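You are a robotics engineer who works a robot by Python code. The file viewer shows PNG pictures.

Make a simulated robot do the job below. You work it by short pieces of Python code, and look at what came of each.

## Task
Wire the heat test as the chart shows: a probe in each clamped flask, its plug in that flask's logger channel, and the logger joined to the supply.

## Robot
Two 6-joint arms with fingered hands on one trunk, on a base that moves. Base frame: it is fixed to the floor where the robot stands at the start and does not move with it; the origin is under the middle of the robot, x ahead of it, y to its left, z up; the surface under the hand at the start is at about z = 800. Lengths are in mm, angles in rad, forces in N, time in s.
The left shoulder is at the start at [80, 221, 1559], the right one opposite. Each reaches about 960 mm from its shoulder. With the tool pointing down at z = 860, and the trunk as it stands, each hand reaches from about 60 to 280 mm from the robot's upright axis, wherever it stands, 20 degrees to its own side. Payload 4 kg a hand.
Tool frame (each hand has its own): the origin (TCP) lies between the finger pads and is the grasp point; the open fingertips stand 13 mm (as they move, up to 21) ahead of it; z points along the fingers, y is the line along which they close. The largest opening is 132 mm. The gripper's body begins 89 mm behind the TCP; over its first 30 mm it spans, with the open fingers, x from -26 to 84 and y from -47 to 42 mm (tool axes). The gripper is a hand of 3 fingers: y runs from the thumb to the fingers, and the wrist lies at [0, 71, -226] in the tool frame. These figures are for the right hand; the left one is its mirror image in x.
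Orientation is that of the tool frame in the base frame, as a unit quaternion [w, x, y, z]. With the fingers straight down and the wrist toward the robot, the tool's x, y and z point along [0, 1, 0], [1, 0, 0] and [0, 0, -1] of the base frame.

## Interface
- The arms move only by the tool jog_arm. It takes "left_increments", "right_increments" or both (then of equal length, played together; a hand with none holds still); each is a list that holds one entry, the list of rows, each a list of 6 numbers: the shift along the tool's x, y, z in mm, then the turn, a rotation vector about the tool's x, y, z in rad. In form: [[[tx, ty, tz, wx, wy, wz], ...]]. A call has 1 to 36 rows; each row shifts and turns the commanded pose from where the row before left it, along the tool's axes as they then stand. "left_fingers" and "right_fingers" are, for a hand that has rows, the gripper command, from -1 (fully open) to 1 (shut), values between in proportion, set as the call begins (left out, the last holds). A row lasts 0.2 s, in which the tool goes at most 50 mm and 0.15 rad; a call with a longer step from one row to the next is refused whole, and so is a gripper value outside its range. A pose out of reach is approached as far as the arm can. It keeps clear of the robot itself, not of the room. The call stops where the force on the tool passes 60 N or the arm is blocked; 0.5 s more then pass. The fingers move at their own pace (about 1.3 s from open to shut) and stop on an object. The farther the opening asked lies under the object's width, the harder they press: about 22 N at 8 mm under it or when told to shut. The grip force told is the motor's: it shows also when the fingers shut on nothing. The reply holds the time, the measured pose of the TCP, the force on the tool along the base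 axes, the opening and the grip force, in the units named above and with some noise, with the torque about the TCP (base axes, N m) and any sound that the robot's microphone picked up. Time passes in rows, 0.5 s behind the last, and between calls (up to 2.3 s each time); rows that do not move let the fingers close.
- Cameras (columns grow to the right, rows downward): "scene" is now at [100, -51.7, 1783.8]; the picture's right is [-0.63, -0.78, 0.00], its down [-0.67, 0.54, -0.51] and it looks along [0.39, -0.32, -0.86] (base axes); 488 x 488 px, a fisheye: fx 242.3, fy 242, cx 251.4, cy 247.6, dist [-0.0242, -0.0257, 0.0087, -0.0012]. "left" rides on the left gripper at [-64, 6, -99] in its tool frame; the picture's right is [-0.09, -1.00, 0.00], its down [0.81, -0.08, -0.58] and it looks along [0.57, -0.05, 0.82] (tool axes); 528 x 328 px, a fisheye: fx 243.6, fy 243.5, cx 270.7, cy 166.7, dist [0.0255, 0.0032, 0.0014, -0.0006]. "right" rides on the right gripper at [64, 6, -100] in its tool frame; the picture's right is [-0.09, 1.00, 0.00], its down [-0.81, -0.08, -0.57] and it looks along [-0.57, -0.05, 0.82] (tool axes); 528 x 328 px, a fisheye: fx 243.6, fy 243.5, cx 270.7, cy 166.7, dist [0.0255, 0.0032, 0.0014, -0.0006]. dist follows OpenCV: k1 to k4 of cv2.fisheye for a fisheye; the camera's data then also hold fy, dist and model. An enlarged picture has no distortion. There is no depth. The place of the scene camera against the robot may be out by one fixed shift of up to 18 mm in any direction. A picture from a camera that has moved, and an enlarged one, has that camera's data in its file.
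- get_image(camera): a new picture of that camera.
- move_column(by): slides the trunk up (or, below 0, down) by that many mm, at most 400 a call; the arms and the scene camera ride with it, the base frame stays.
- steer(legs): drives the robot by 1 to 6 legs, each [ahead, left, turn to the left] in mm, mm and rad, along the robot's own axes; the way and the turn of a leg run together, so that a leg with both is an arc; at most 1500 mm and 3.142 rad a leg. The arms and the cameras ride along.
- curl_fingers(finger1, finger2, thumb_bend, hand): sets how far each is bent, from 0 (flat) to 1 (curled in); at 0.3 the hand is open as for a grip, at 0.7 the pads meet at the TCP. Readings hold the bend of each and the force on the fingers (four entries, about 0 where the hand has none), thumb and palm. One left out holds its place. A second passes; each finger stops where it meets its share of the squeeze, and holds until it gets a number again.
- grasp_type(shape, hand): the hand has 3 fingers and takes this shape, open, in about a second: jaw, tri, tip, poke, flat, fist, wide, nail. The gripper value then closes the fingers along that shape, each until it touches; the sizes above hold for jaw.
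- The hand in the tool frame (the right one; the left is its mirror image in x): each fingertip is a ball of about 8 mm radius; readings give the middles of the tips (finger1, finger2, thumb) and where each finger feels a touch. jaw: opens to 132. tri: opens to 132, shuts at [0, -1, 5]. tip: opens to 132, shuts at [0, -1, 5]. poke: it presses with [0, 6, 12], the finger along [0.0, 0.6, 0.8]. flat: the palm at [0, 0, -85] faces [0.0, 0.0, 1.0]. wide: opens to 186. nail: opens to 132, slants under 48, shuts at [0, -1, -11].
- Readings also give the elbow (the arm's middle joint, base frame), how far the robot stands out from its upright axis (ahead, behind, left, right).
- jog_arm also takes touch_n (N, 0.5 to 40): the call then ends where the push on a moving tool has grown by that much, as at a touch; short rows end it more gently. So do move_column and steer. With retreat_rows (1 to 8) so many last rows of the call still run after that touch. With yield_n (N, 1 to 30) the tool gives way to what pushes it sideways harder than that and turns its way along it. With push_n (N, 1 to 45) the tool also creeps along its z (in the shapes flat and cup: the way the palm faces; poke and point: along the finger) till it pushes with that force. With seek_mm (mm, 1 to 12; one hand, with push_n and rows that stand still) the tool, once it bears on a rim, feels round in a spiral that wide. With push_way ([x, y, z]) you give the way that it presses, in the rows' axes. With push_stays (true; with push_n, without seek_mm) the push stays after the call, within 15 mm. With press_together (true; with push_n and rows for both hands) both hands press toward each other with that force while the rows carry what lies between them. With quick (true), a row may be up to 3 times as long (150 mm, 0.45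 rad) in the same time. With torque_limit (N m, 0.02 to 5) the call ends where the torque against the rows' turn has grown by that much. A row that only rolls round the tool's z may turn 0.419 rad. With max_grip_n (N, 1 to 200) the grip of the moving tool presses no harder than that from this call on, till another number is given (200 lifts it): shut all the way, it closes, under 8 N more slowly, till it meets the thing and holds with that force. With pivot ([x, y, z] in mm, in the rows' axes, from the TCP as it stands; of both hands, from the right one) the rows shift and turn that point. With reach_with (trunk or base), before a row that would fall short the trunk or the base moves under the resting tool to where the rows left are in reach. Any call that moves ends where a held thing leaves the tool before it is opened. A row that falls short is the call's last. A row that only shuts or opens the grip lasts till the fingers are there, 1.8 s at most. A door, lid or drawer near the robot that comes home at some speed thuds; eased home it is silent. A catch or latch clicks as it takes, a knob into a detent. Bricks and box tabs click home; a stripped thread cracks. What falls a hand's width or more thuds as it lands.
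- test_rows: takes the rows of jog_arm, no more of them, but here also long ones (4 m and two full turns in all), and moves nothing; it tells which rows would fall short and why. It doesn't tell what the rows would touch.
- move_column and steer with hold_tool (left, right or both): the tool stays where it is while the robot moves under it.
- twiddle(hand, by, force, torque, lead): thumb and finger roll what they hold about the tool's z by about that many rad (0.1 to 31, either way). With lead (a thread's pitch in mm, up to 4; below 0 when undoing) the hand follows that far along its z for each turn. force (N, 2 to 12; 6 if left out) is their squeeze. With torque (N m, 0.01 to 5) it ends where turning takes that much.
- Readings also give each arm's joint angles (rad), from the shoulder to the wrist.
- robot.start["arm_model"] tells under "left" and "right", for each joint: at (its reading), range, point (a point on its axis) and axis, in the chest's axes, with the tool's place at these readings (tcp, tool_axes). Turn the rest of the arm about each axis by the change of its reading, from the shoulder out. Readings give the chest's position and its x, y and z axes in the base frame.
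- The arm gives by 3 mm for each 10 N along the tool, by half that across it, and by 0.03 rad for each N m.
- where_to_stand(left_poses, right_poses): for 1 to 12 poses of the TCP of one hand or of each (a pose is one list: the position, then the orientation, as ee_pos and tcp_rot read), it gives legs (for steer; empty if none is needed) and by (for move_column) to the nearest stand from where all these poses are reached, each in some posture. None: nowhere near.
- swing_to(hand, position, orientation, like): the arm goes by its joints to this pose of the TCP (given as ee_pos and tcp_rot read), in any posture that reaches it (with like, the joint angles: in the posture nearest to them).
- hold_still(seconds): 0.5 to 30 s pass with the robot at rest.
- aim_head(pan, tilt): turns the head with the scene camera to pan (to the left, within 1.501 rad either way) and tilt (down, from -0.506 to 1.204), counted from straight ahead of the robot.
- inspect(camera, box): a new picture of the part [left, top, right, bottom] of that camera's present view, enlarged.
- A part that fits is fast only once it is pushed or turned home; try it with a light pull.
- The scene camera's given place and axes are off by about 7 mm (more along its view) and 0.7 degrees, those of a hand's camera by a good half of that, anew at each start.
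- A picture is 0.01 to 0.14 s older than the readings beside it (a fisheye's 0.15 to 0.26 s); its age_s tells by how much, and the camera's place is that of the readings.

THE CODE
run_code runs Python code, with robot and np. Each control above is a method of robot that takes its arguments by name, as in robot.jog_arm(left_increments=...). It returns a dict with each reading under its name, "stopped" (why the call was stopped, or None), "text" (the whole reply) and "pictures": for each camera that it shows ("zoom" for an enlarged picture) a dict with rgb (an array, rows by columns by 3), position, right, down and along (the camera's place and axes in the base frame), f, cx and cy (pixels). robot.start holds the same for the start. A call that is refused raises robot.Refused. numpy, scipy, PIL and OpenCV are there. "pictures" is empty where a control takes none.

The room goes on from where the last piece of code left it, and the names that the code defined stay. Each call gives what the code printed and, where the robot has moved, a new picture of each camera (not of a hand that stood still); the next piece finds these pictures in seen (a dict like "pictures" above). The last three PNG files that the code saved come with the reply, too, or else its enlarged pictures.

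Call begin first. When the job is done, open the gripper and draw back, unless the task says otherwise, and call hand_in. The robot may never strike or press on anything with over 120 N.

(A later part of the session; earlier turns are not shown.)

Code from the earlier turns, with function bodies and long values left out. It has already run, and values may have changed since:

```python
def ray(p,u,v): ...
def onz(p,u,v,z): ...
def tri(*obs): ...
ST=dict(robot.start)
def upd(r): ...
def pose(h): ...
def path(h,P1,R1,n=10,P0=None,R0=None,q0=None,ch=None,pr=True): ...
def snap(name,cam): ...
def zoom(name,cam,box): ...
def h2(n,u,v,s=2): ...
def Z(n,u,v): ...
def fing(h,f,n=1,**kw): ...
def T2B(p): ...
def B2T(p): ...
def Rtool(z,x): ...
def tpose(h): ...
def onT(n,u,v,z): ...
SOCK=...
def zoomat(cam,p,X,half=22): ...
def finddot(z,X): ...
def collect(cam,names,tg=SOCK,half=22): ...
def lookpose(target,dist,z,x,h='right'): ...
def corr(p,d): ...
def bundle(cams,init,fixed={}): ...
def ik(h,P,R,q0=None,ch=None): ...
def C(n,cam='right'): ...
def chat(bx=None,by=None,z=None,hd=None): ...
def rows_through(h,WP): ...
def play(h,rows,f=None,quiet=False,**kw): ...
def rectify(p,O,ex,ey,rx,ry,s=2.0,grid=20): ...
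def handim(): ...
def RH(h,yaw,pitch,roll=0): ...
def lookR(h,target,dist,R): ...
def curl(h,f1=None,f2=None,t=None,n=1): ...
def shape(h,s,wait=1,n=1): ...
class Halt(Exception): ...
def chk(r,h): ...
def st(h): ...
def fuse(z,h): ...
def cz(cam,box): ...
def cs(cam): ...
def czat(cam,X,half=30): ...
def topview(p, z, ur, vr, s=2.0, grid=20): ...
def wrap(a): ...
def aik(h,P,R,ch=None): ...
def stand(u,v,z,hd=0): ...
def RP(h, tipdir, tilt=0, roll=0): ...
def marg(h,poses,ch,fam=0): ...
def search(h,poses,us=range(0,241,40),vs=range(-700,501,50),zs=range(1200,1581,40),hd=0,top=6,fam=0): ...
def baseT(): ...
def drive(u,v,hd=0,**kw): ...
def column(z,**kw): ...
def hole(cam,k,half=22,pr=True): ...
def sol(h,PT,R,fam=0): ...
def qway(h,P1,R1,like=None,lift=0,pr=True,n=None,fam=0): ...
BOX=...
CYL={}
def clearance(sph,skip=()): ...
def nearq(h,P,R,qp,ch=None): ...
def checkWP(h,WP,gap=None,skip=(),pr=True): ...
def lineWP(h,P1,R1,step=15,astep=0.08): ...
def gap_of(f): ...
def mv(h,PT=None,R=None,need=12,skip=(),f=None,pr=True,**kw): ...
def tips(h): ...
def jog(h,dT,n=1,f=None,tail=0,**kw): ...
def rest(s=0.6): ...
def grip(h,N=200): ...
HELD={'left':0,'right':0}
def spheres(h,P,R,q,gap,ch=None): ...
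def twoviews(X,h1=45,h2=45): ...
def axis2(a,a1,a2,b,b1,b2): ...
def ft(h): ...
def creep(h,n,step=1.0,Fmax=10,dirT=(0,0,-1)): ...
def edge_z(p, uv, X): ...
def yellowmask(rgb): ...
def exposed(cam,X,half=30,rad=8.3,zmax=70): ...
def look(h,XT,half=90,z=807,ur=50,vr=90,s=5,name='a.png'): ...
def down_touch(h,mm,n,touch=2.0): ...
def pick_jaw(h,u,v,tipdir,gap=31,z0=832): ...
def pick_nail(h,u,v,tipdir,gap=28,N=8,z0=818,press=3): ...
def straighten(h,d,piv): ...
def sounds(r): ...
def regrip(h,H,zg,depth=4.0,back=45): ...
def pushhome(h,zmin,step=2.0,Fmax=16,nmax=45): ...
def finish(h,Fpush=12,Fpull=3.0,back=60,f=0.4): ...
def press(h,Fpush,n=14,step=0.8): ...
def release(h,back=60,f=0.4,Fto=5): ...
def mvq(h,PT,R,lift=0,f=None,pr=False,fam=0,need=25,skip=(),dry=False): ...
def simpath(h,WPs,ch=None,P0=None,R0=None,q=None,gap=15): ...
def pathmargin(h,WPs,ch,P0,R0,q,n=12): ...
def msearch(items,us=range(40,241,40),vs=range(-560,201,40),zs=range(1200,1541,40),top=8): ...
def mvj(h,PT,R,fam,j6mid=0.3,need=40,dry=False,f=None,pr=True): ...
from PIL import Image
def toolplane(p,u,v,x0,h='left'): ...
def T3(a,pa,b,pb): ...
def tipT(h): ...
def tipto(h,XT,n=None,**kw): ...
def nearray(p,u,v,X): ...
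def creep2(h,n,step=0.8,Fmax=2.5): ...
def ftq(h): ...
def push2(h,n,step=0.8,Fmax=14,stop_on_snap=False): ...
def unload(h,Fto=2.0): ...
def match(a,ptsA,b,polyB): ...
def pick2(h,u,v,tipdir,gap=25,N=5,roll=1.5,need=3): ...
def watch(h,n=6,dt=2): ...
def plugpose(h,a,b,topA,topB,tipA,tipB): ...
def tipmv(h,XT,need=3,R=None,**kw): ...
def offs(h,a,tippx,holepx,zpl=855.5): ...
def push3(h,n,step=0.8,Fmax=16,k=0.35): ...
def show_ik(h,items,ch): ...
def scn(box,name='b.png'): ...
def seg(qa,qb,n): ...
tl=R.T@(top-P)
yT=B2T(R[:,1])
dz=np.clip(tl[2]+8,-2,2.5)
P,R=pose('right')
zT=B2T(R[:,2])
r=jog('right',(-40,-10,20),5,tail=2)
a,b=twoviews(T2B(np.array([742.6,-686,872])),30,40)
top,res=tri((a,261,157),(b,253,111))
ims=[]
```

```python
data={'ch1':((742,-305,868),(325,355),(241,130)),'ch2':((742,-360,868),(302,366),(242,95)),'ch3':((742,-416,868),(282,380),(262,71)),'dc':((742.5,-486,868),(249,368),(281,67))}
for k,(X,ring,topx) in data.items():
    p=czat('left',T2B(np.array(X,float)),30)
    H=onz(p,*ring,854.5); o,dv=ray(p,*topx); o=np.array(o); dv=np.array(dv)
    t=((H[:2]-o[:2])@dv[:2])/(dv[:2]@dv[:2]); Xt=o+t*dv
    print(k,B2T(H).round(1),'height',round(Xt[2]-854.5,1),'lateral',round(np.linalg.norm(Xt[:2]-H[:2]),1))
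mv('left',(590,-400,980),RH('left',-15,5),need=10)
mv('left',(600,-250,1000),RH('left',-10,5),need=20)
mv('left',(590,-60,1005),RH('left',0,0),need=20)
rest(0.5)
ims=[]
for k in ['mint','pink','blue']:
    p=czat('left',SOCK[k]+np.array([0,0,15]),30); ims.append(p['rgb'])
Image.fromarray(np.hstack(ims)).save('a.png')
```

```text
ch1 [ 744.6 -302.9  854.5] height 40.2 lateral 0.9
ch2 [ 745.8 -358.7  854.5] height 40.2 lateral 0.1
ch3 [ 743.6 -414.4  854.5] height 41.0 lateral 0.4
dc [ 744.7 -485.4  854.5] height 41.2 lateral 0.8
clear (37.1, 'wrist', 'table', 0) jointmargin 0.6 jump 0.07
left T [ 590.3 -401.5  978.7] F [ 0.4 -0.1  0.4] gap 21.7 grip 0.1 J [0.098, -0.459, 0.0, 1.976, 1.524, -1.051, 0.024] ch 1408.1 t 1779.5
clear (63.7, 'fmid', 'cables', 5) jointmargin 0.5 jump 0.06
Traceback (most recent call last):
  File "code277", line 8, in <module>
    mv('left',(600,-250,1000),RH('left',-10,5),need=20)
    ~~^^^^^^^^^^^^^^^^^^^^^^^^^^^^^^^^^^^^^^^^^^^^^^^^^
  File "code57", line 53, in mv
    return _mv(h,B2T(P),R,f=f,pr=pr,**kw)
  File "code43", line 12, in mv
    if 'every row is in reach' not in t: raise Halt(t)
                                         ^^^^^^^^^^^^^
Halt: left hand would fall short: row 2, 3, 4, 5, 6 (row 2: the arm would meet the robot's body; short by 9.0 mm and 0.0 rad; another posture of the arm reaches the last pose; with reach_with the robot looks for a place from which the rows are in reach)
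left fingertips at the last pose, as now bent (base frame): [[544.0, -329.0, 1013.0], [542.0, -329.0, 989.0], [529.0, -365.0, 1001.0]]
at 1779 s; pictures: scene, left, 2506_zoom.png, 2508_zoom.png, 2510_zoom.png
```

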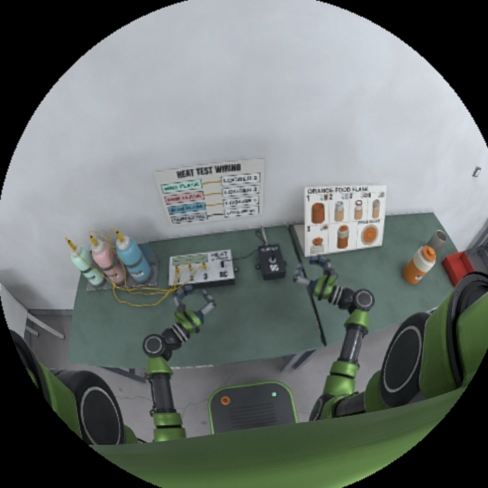

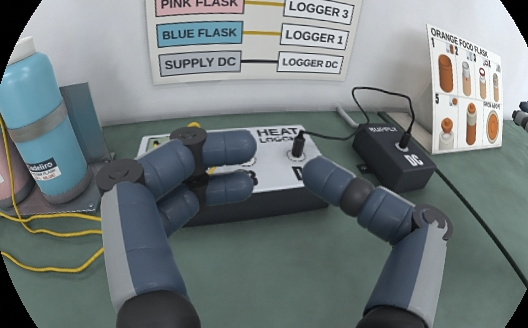

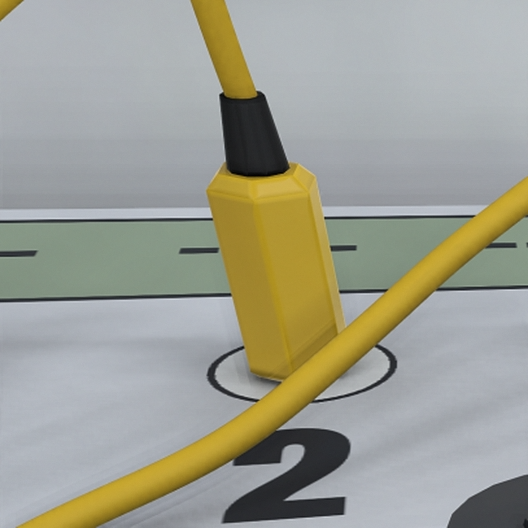

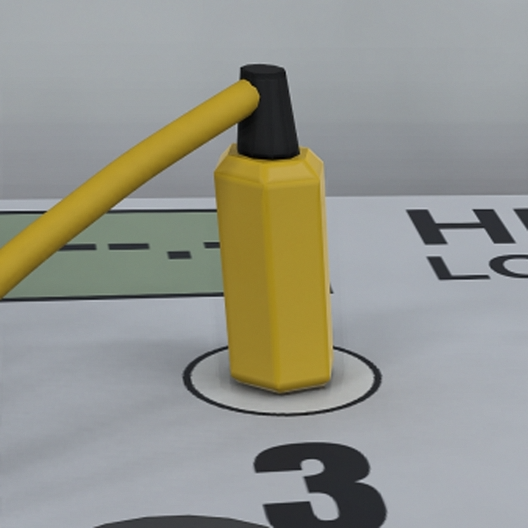

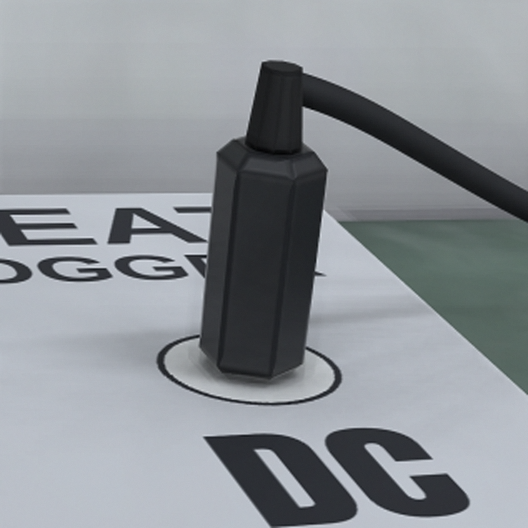

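```python
mv('left',(600,-486,885),RH('left',0,0),need=10)
b0=baseT(); ims=[]; PS={}
for k,v in [('dc',-486),('ch3',-415.7),('ch2',-360.3),('ch1',-305.2)]:
    if k!='dc': drive(b0[0],b0[1]+(v+486))
    rest(0.6)
    p=czat('left',T2B(np.array([743,v+1,873.])),28); PS[k]=p; ims.append(p['rgb'])
Image.fromarray(np.vstack([np.hstack(ims[:2]),np.hstack(ims[2:])])).save('a.png'); st('left'); st('right')
```

```text
clear (37.1, 'wrist', 'table', 8) jointmargin 0.12 jump 0.26
left T [ 599.  -486.9  887.4] F [ 0.5 -0.5 -0.7] gap 21.7 grip 0.0 J [-0.564, -0.328, 0.0, 1.543, 2.772, -0.382, -1.222] ch 1408.1 t 1781.0
base [ 103.  -445.7    0.1] None
base [ 104.4 -391.2   -0.2] None
base [ 104.4 -334.9    0.2] None
left T [ 598.4 -303.   887.3] F [ 0.7 -0.4 -0.5] gap 21.7 grip 0.1 J [-0.562, -0.328, 0.0, 1.543, 2.765, -0.382, -1.215] ch 1408.9 t 1788.7
right T [ 630.2 -578.1  999. ] F [ 0.7  0.2 -0.4] gap 27.6 grip 0.0 J [0.543, -0.248, 0.0, 1.883, 1.497, -1.508, 0.122] ch 1408.9 t 1788.7
at 1789 s; pictures: scene, right, left, a.png
```

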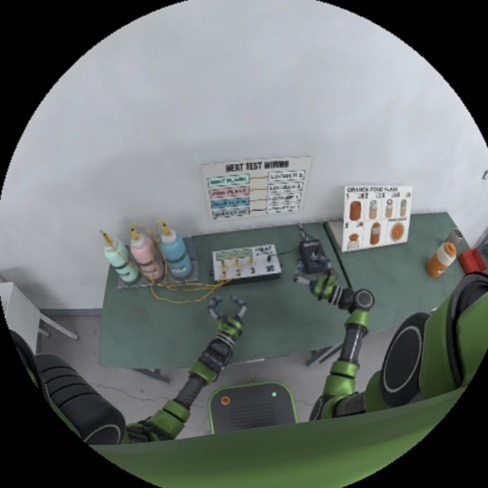

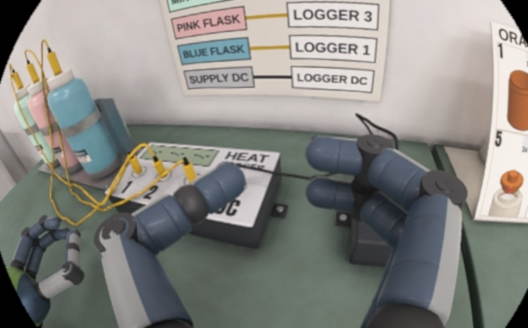

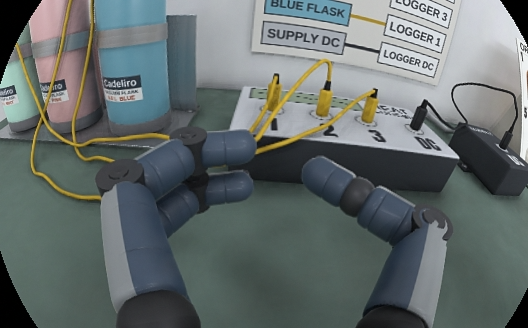

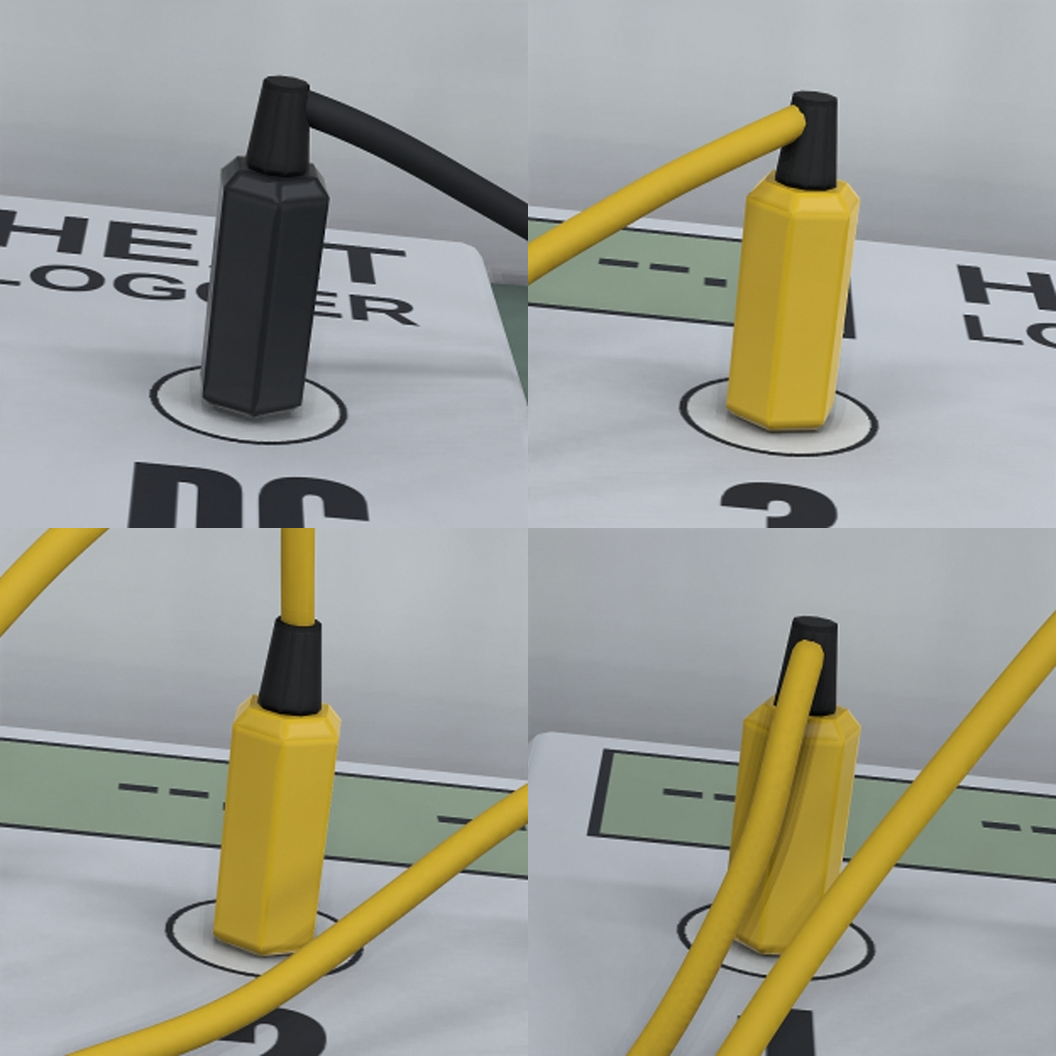

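```python
mv('left',(585,-303,990),RH('left',0,0),need=10)
drive(104,-130); rest(0.6); st('left'); st('right')
ims=[]
for k in ['mint','pink','blue']:
    p=czat('left',SOCK[k]+np.array([0,0,15]),27); ims.append(p['rgb'])
Image.fromarray(np.hstack(ims)).save('a.png')
```

```text
clear (53.3, 'wrist', 'table', 0) jointmargin 0.03 jump 0.18
left T [ 583.1 -301.5  989.9] F [-0.1  0.9 -0.3] gap 21.7 grip 0.0 J [-0.607, -0.445, 0.0, 1.939, 2.302, -0.115, -0.74] ch 1408.9 t 1790.0
base [ 106.2 -127.3    0.1] None
left T [584.  -96.6 989.6] F [ 0.6 -0.2 -0.3] gap 21.7 grip 0.1 J [-0.604, -0.443, 0.0, 1.937, 2.307, -0.12, -0.742] ch 1407.6 t 1792.7
right T [ 629.8 -371.7  999.2] F [ 0.   0.3 -0.9] gap 27.6 grip 0.2 J [0.543, -0.248, 0.0, 1.883, 1.497, -1.51, 0.122] ch 1407.6 t 1792.7
at 1793 s; pictures: scene, right, left, a.png
```

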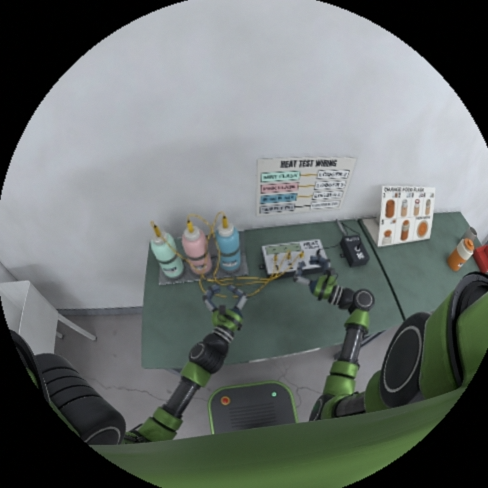

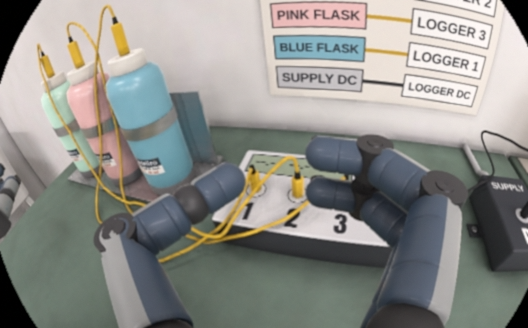

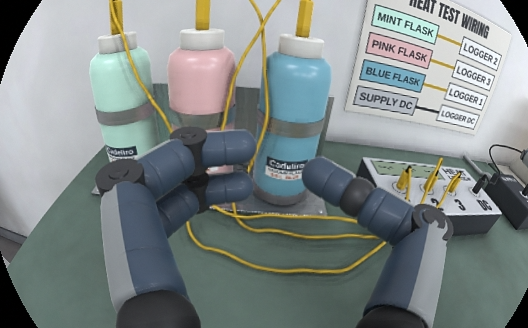

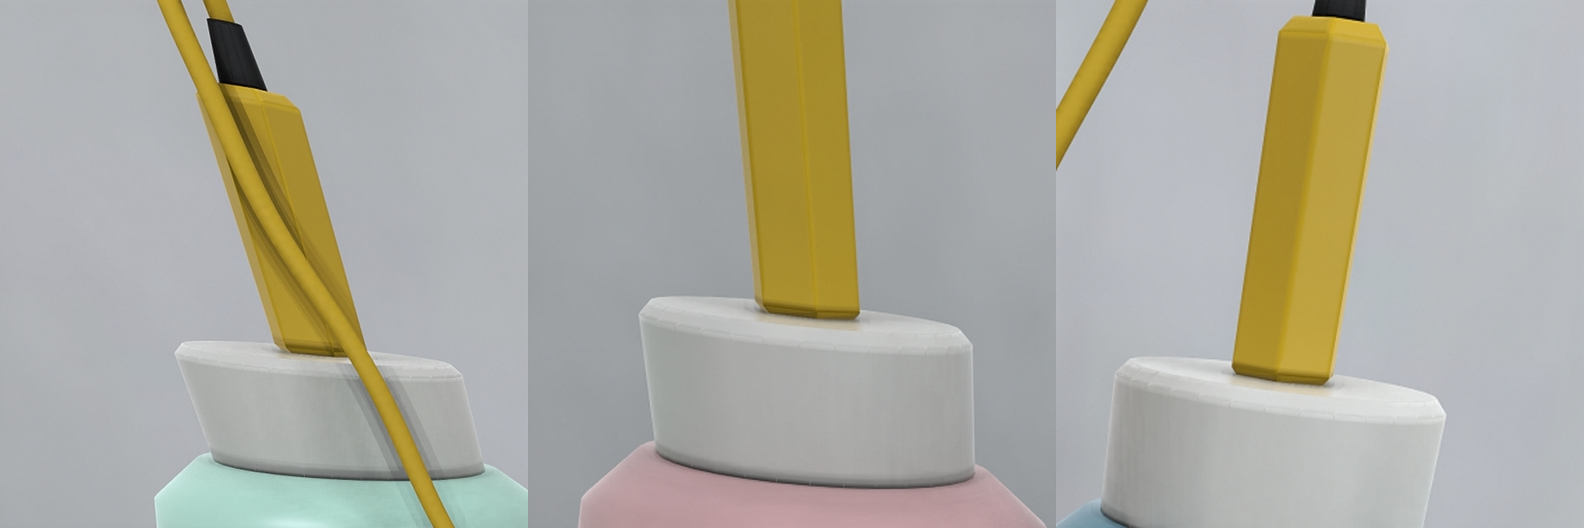

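```python
drive(106,-316)
mv('right',(605,-486,960),RH('right',5,0),need=10)
mv('right',(615,-486,887),RH('right',5,0),need=10)
ims=[]
rest(0.6); p=czat('right',T2B(np.array([743.5,-485.5,873.])),28); ims.append(p['rgb'])
b0=baseT(); drive(b0[0],b0[1]-200); rest(0.6)
p=czat('right',T2B(np.array([743.5,-685.5,873.])),28); ims.append(p['rgb'])
Image.fromarray(np.hstack(ims)).save('a.png'); st('left'); st('right')
```

```text
base [ 103.4 -319.4    0.1] None
clear (50.8, 'tkn', 'otherarm', 5) jointmargin 0.58 jump 0.1
right T [ 603.3 -485.5  958.4] F [0.1 0.5 0.2] gap 27.6 grip 0.0 J [0.18, -0.447, 0.0, 1.848, 1.689, -0.972, -0.206] ch 1408.5 t 1796.3
clear (19.7, 'wrist', 'table', 4) jointmargin 0.73 jump 0.06
right T [ 616.7 -487.9  888.2] F [-0.3 -0.5 -0.2] gap 27.6 grip 0.1 J [0.185, -0.344, 0.0, 1.559, 1.812, -1.012, -0.428] ch 1408.5 t 1797.3
base [ 107.1 -517.9    0.2] None
left T [ 585.8 -485.3  989.8] F [ 0.  -0.6 -0.4] gap 21.7 grip 0.0 J [-0.604, -0.443, 0.0, 1.937, 2.304, -0.12, -0.74] ch 1408.8 t 1800.7
right T [ 617.3 -686.8  887.2] F [-0.2  0.6  0.1] gap 27.6 grip 0.0 J [0.183, -0.346, 0.0, 1.56, 1.81, -1.011, -0.426] ch 1408.8 t 1800.7
at 1801 s; pictures: scene, right, left, a.png
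```

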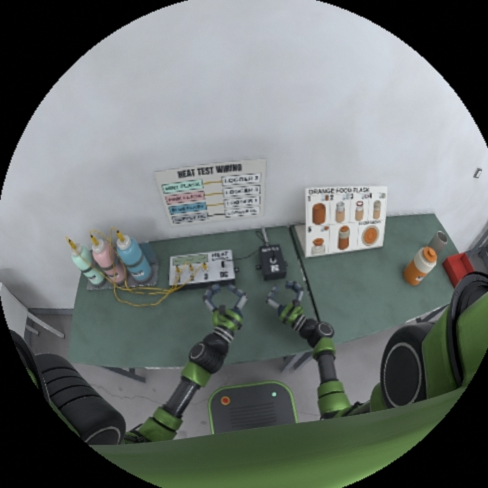

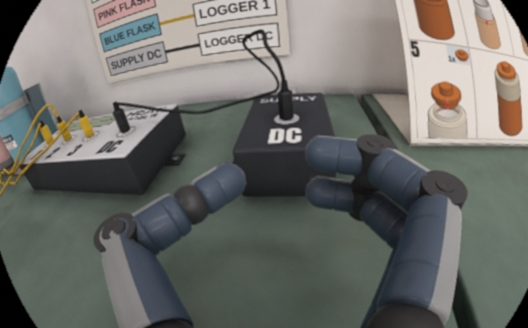

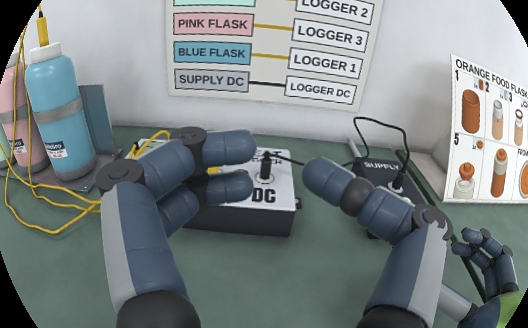

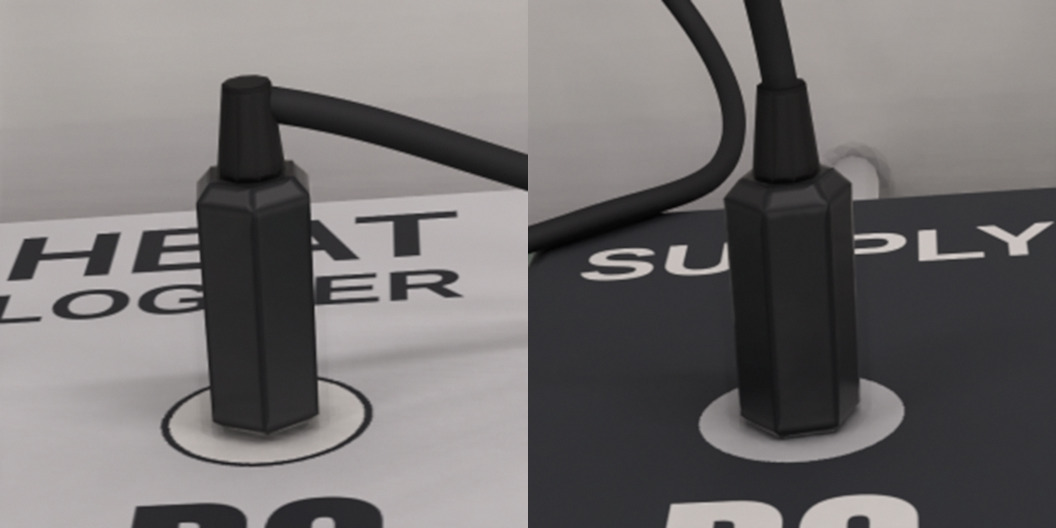

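```python
_c=BOX.pop('cables')
show_ik('left',[((753,-485.3,881),RH('left',0,3)),((690,-485.3,890),RH('left',0,3))],chat())
mv('right',(640,-670,930),RH('right',45,5),need=10)
mv('left',(640,-485.3,920),RH('left',0,3),need=10,step=15)
mv('left',(700,-485.3,882),RH('left',0,3),need=3,step=12); rest(0.5)
b=czat('right',T2B(np.array([744,-485.5,876.])),30); a=czat('left',T2B(np.array([744,-485.5,876.])),60)
Image.fromarray(np.hstack([a['rgb'],b['rgb']])).save('a.png')
```

```text
(753, -485.3, 881) [([-0.3, 0.0, 1.2, 2.2, -0.5, -0.6], 0.36), ([-0.3, 0.0, 1.2, -1.0, 0.5, 2.5], 0.36)]
     (690, -485.3, 890) [([-0.4, -0.1, 1.4, 2.2, -0.4, -0.7], 0.28), ([-0.4, -0.1, 1.4, -0.9, 0.4, 2.5], 0.28)]
clear (26.3, 'wrist', 'table', 0) jointmargin 0.15 jump 0.11
right T [ 640.7 -669.4  931. ] F [-0.5 -0.6 -0.4] gap 27.6 grip 0.0 J [0.387, -0.002, 0.0, 1.442, 1.461, -1.857, -0.103] ch 1408.4 t 1803.0
clear (67.4, 'wrist', 'table', 5) jointmargin 0.06 jump 0.16
left T [ 639.8 -486.   921.2] F [ 0.5  0.6 -0.4] gap 21.7 grip 0.0 J [-0.478, -0.288, 0.0, 1.656, 2.196, -0.276, -0.621] ch 1408.4 t 1804.6
clear (5.8, 'fmid', 'logger', 4) jointmargin 0.2 jump 0.06
left T [ 697.5 -485.4  880.7] F [-0.5 -0.9  0.1] gap 21.7 grip 0.0 J [-0.391, -0.113, 0.0, 1.384, 2.244, -0.403, -0.689] ch 1408.4 t 1806.3
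at 1807 s; pictures: scene, right, left, a.png
```

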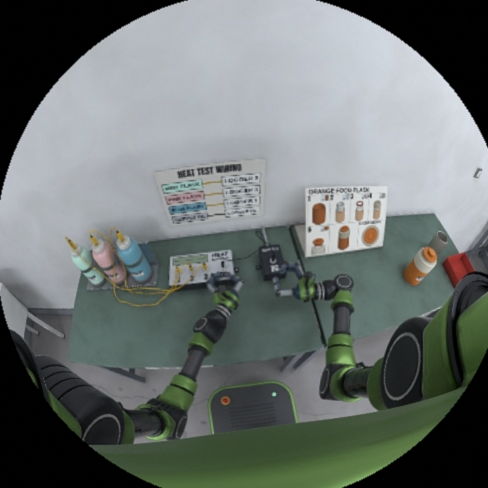

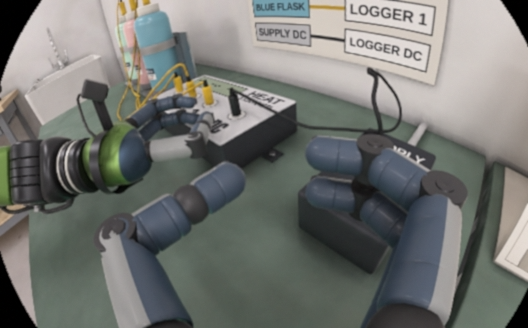

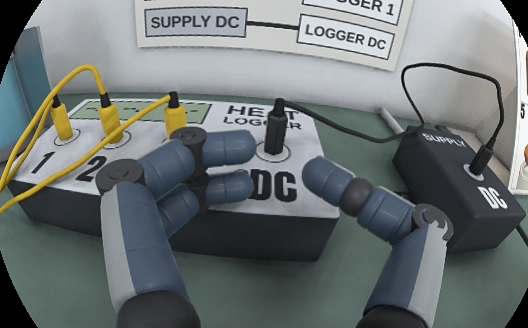

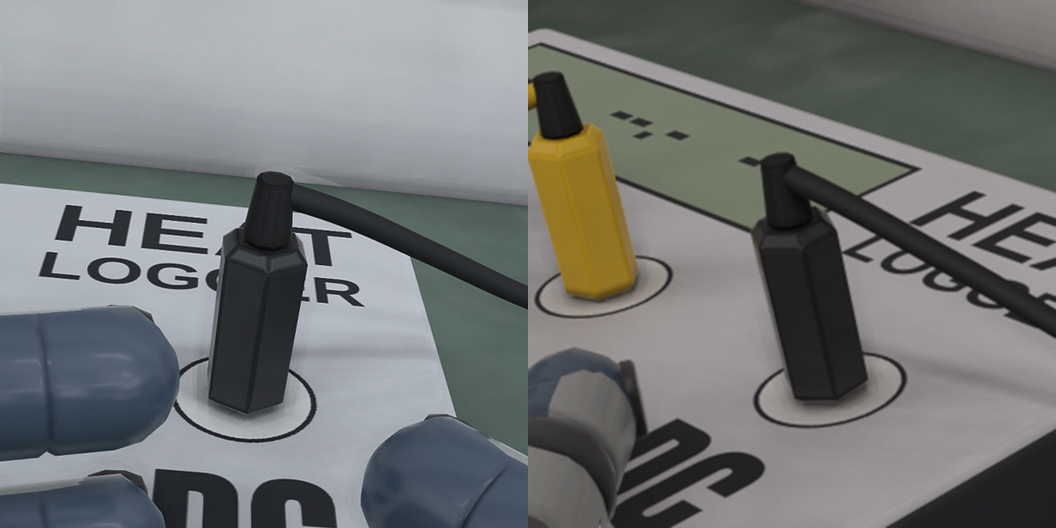

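```python
top,res=tri((a,275,179),(b,250,159)); ring,res2=tri((a,245,398),(b,302,390)); print(B2T(top).round(1),res,B2T(ring).round(1),res2)
P,R=pose('left'); tl=R.T@(top-P); print('tool',tl.round(1))
dT=B2T(R@(tl-np.array([-14.5,-0.3,-8.5]))); print(dT.round(1))
r=jog('left',dT,10,tail=2,touch_n=1.8); print(r['stopped'],sounds(r)); ftq('left')
a,b=twoviews(T2B(np.array([744,-485.5,876.])),60,30)
```

```text
[ 743.2 -484.9  895.4] [0.85, 0.85] [ 743.6 -484.8  854.1] [1.08, 1.08]
tool [-17.2   0.3  45. ]
[53.6  0.8 -0.4]
None []
T [ 754.5 -484.   879.7] F [-0.3  0.1  0.6] gap 21.7 grip 0.1 [0.0, 0.0, 0.0, 0.0, 0.0, 0.1] [[-6.6, 5.2, -6.6], [10.7, 6.1, -8.4], [-0.2, -6.5, -8.2]]
at 1810 s; pictures: scene, left, a.png
```

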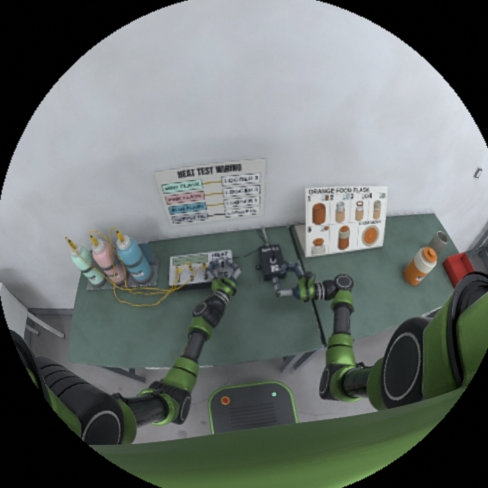

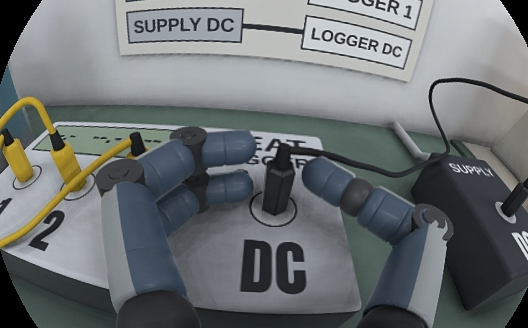

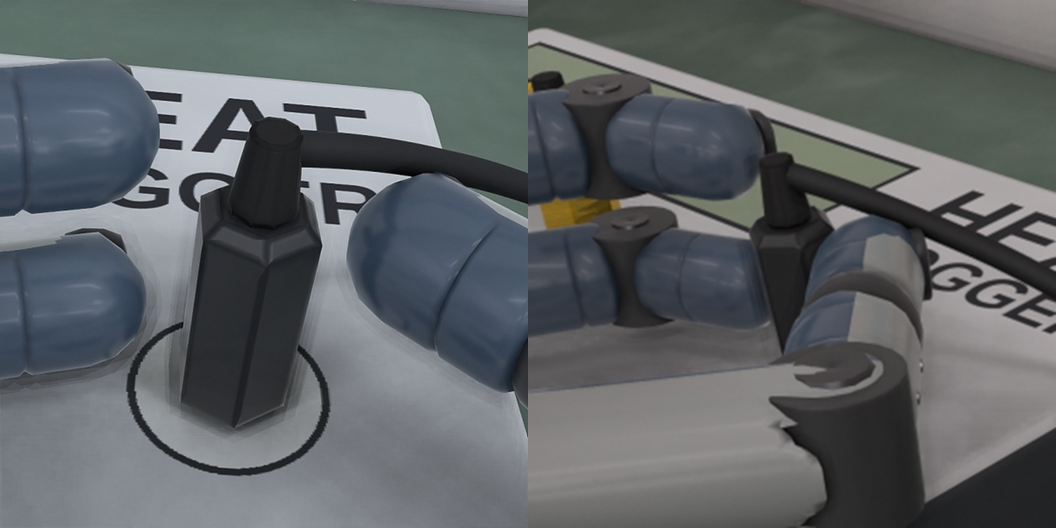

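```python
r=upd(robot.jog_arm(left_increments=[[[0.]*6]*8],left_fingers=1.0,max_grip_n=10)); print(sounds(r) if r else ''); rest(0.5); ftq('left')
for i in range(22):
    push3('left',1,0.8,18)
    if ST['left_mean force'][2]>17.5: break
ftq('left')
a,b=twoviews(T2B(np.array([744,-485.5,876.])),60,30)
```

```text
[]
T [ 754.4 -483.7  880. ] F [ 0.3 -0.1  0. ] gap 6.8 grip 10.1 [3.4, 4.9, 0.0, 0.0, 8.8, 0.0] [[-11.0, 4.3, -11.5], [10.7, 7.2, -10.5], [0.1, -5.9, -12.0]]
879.8 [0.1 0.5 1.3] 6.8 [] | 
879.6 [ 0.8 -0.6  2.4] 6.8 [] | 
879.4 [0.5 0.1 4.5] 6.9 [] | 
879.2 [-0.  -0.2  6.2] 6.9 [] | 
879.2 [ 0.1 -0.2  6.6] 6.9 [] | 
879.2 [ 0.5 -0.3  6.7] 6.9 [] | 
879.3 [-0.2 -0.1  7.9] 7.0 [] | 
879.3 [-0.1  0.2  8.1] 7.0 [] | 
878.8 [ 0.2  0.3 10.5] 7.0 [] | 
879.5 [ 1.1  0.2 12. ] 7.0 [] | 
879.4 [ 0.5 -0.5 13.1] 7.0 [] | 
877.1 [ 0.1  0.5 14.7] 7.0 [] | 
876.9 [ 0.7  1.4 14.8] 7.0 [] | 
876.6 [-0.2 -0.  16.8] 7.0 [] | 
877.4 [ 0.5  0.2 16.9] 7.0 [] | 
877.1 [ 0.1  0.2 18.8] 7.0 [] | 
T [ 754.2 -485.4  877.1] F [ 0.1  0.2 18.8] gap 7.0 grip 10.1 [9.4, 6.1, 0.0, 0.0, 9.7, 0.0] [[-8.6, 6.4, -11.4], [11.0, 6.9, -11.3], [-0.6, -6.4, -11.6]]
at 1827 s; pictures: scene, left, a.png
```

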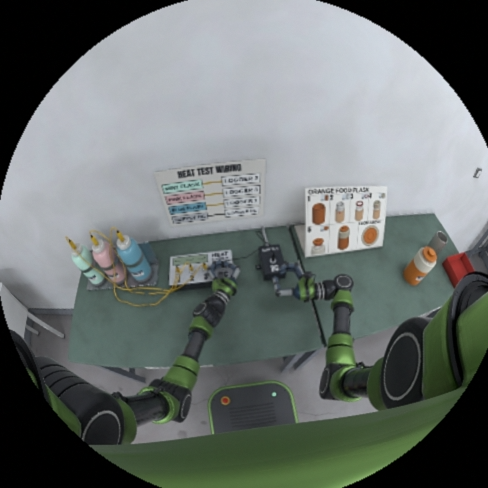

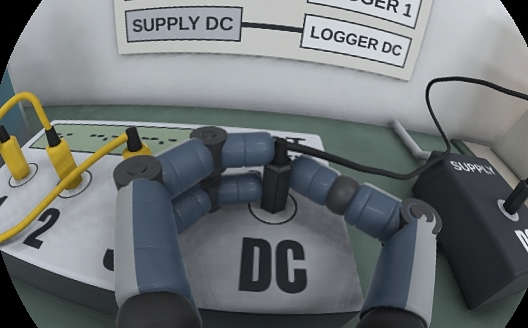

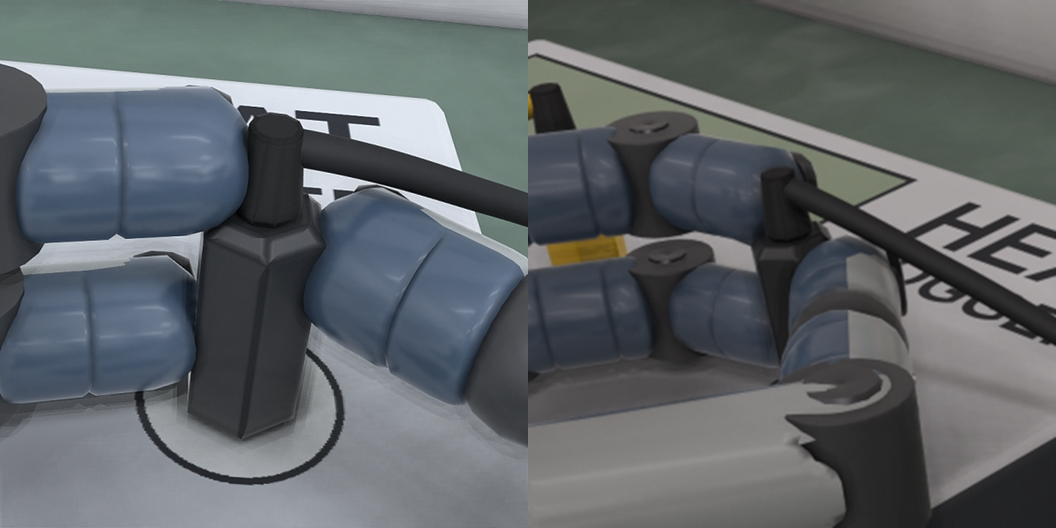

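```python
unload('left',5)
r=fing('left',1-22/66,4); print(sounds(r)); ftq('left')
r=jog('left',(-55,0,4),8,tail=2,touch_n=2); print(r['stopped'],sounds(r)); st('left')
rest(0.5)
b=czat('right',T2B(np.array([744,-485.5,876.])),30); a=czat('left',T2B(np.array([744,-485.5,876.])),60)
Image.fromarray(np.hstack([a['rgb'],b['rgb']])).save('a.png')
```

```text
T [ 753.6 -485.4  878.1] F [ 1.6 -0.8  4.5] gap 7.1 grip 10.2 [4.7, 5.3, 0.0, 0.0, 9.4, 0.0] [[-7.8, 6.6, -11.5], [11.0, 7.4, -10.6], [-0.2, -5.6, -12.4]]
[]
T [ 753.5 -485.6  878.4] F [ 0.3 -0.2  0.4] gap 22.9 grip 0.1 [0.0, 0.0, 0.1, 0.0, 0.0, 0.1] [[-7.8, 6.6, -11.5], [11.0, 7.4, -10.6], [-0.2, -5.6, -12.4]]
None []
left T [ 698.3 -483.7  880.1] F [-0.4 -0.2  0. ] gap 22.9 grip 0.1 J [-0.387, -0.113, 0.0, 1.381, 2.244, -0.407, -0.689] ch 1408.1 t 1837.1
at 1838 s; pictures: scene, left, a.png
```

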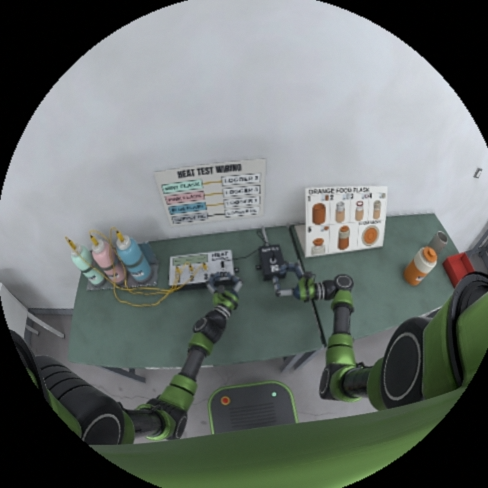

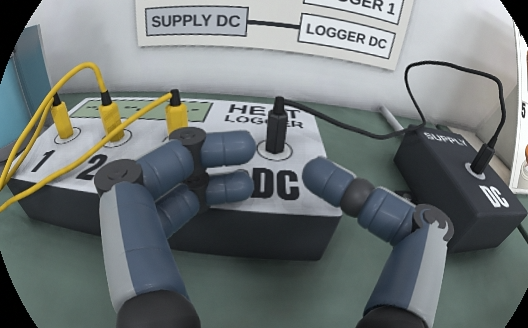

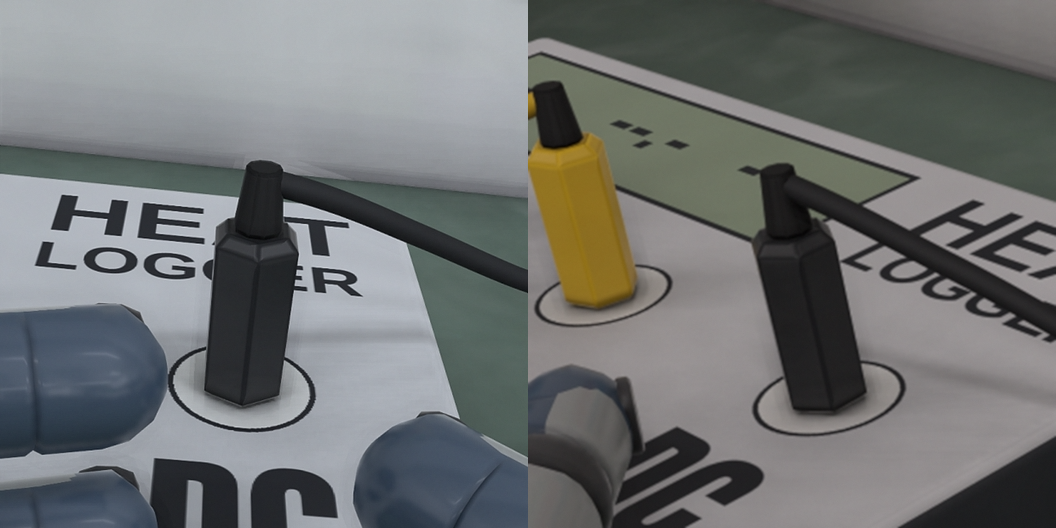

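```python
mv('left',(640,-470,920),RH('left',-8,5),need=3,step=15)
mv('left',(600,-430,1010),RH('left',-12,15),need=10)
mv('right',(610,-760,1020),RH('right',20,15),need=10)
upd(robot.jog_arm(left_increments=[[[0.]*6]*6],right_increments=[[[0.]*6]*6],left_fingers=-1.0,right_fingers=-1.0))
r=robot.move_column(by=120); upd(r); print(r['stopped'],sounds(r))
r=robot.steer(legs=[[-30,0,0]]); upd(r); print(r['stopped'],sounds(r))
r=robot.hold_still(seconds=8); upd(r); print(sounds(r)); st('left'); st('right')
scn([60,150,310,325],'a.png')
scn([65,210,215,315],'b.png')
```

```text
clear (14.4, 'fmid', 'logger', 0) jointmargin 0.32 jump 0.13
left T [ 639.4 -469.5  920.3] F [-0.5 -0.2 -0.6] gap 22.9 grip 0.0 J [-0.291, -0.307, 0.0, 1.693, 1.745, -0.559, -0.19] ch 1408.3 t 1839.1
clear (78.2, 'fmid', 'logger', 0) jointmargin 0.41 jump 0.13
left T [ 602.2 -428.4 1008.9] F [-0.4  0.3 -0.9] gap 22.9 grip 0.1 J [-0.084, -0.436, 0.0, 2.164, 1.185, -0.913, 0.536] ch 1408.3 t 1840.3
clear (71.0, 'fmid', 'supply', 0) jointmargin 0.17 jump 0.08
right T [ 610.9 -757.9 1020.8] F [-0.1 -0.5  0.5] gap 27.6 grip 0.0 J [0.585, -0.232, 0.0, 2.042, 1.389, -1.689, 0.389] ch 1408.3 t 1841.8
None []
None []
[]
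left T [ 570.8 -429.8 1129.2] F [-0.  -0.3 -0.5] gap 130.7 grip 0.0 J [-0.087, -0.436, 0.0, 2.164, 1.185, -0.908, 0.536] ch 1528.0 t 1855.6
right T [ 580.5 -759.5 1139.4] F [0.5 0.3 0.4] gap 131.4 grip 0.0 J [0.586, -0.232, 0.0, 2.04, 1.391, -1.691, 0.386] ch 1528.0 t 1855.6
at 1856 s; pictures: scene, right, left, a.png, b.png
```

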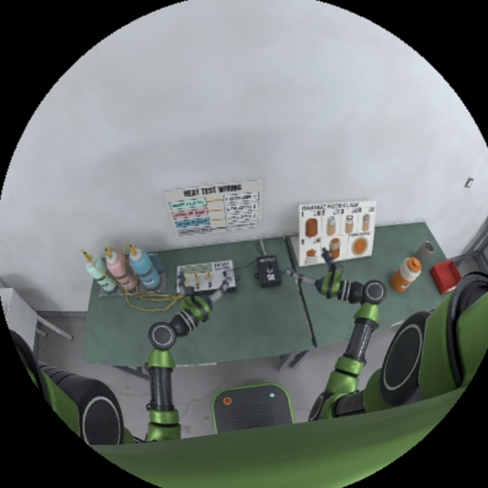

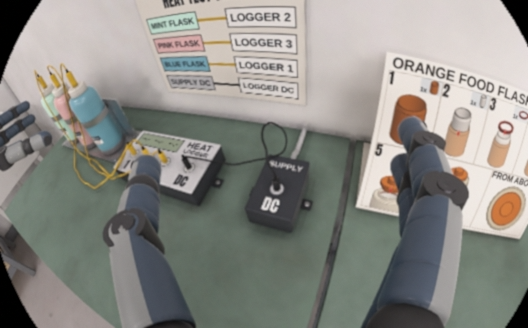

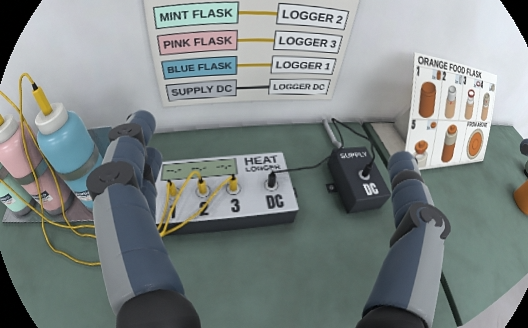

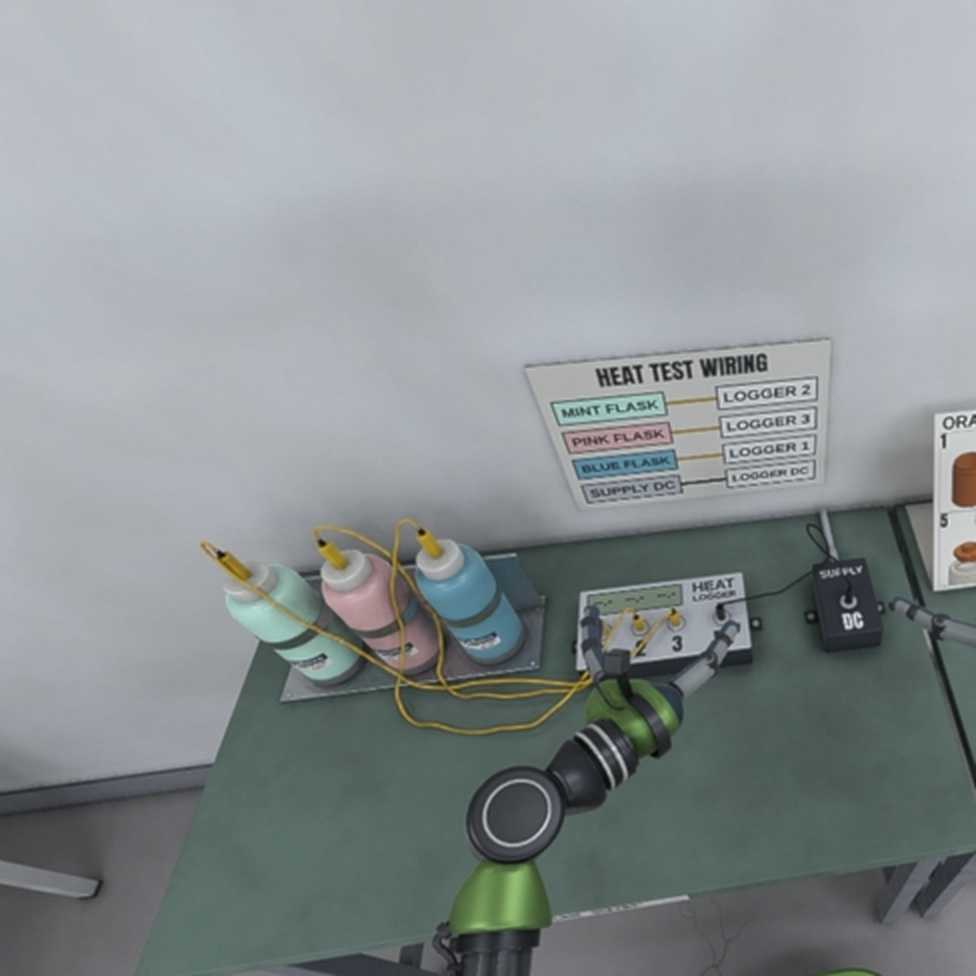

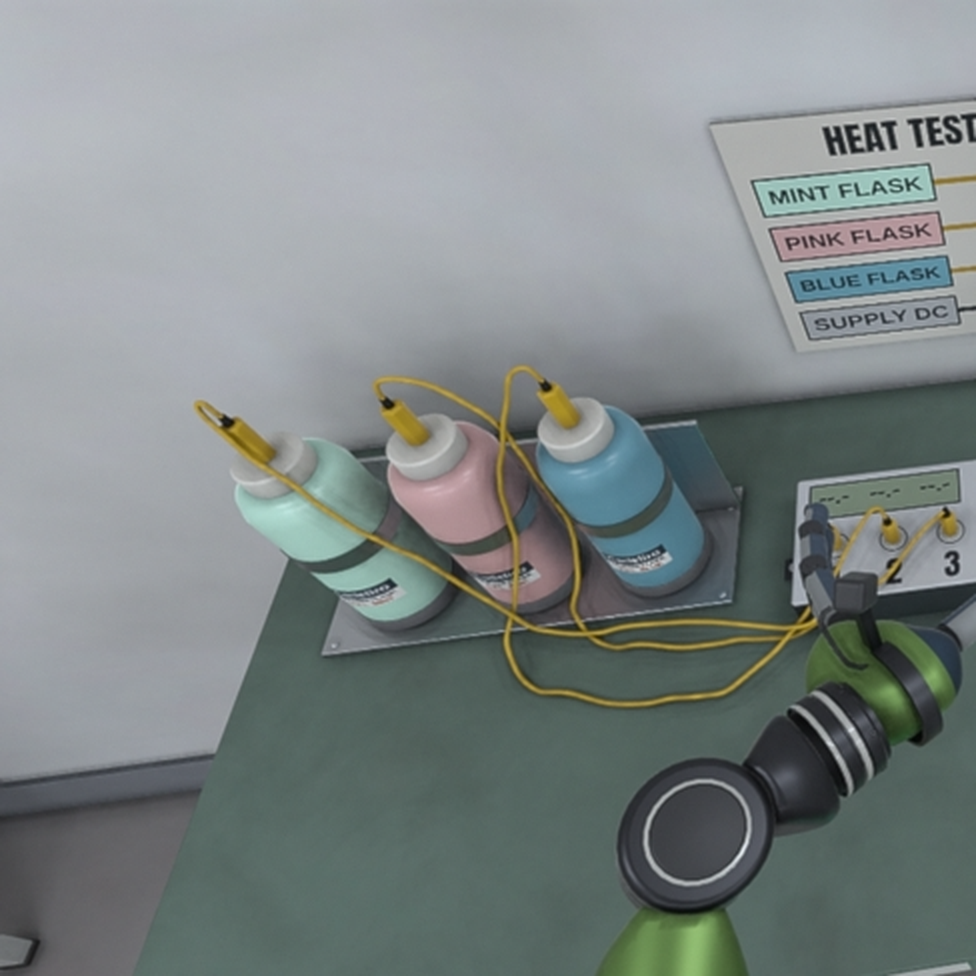

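Request:
hand_in()

```text
Handed in.
```

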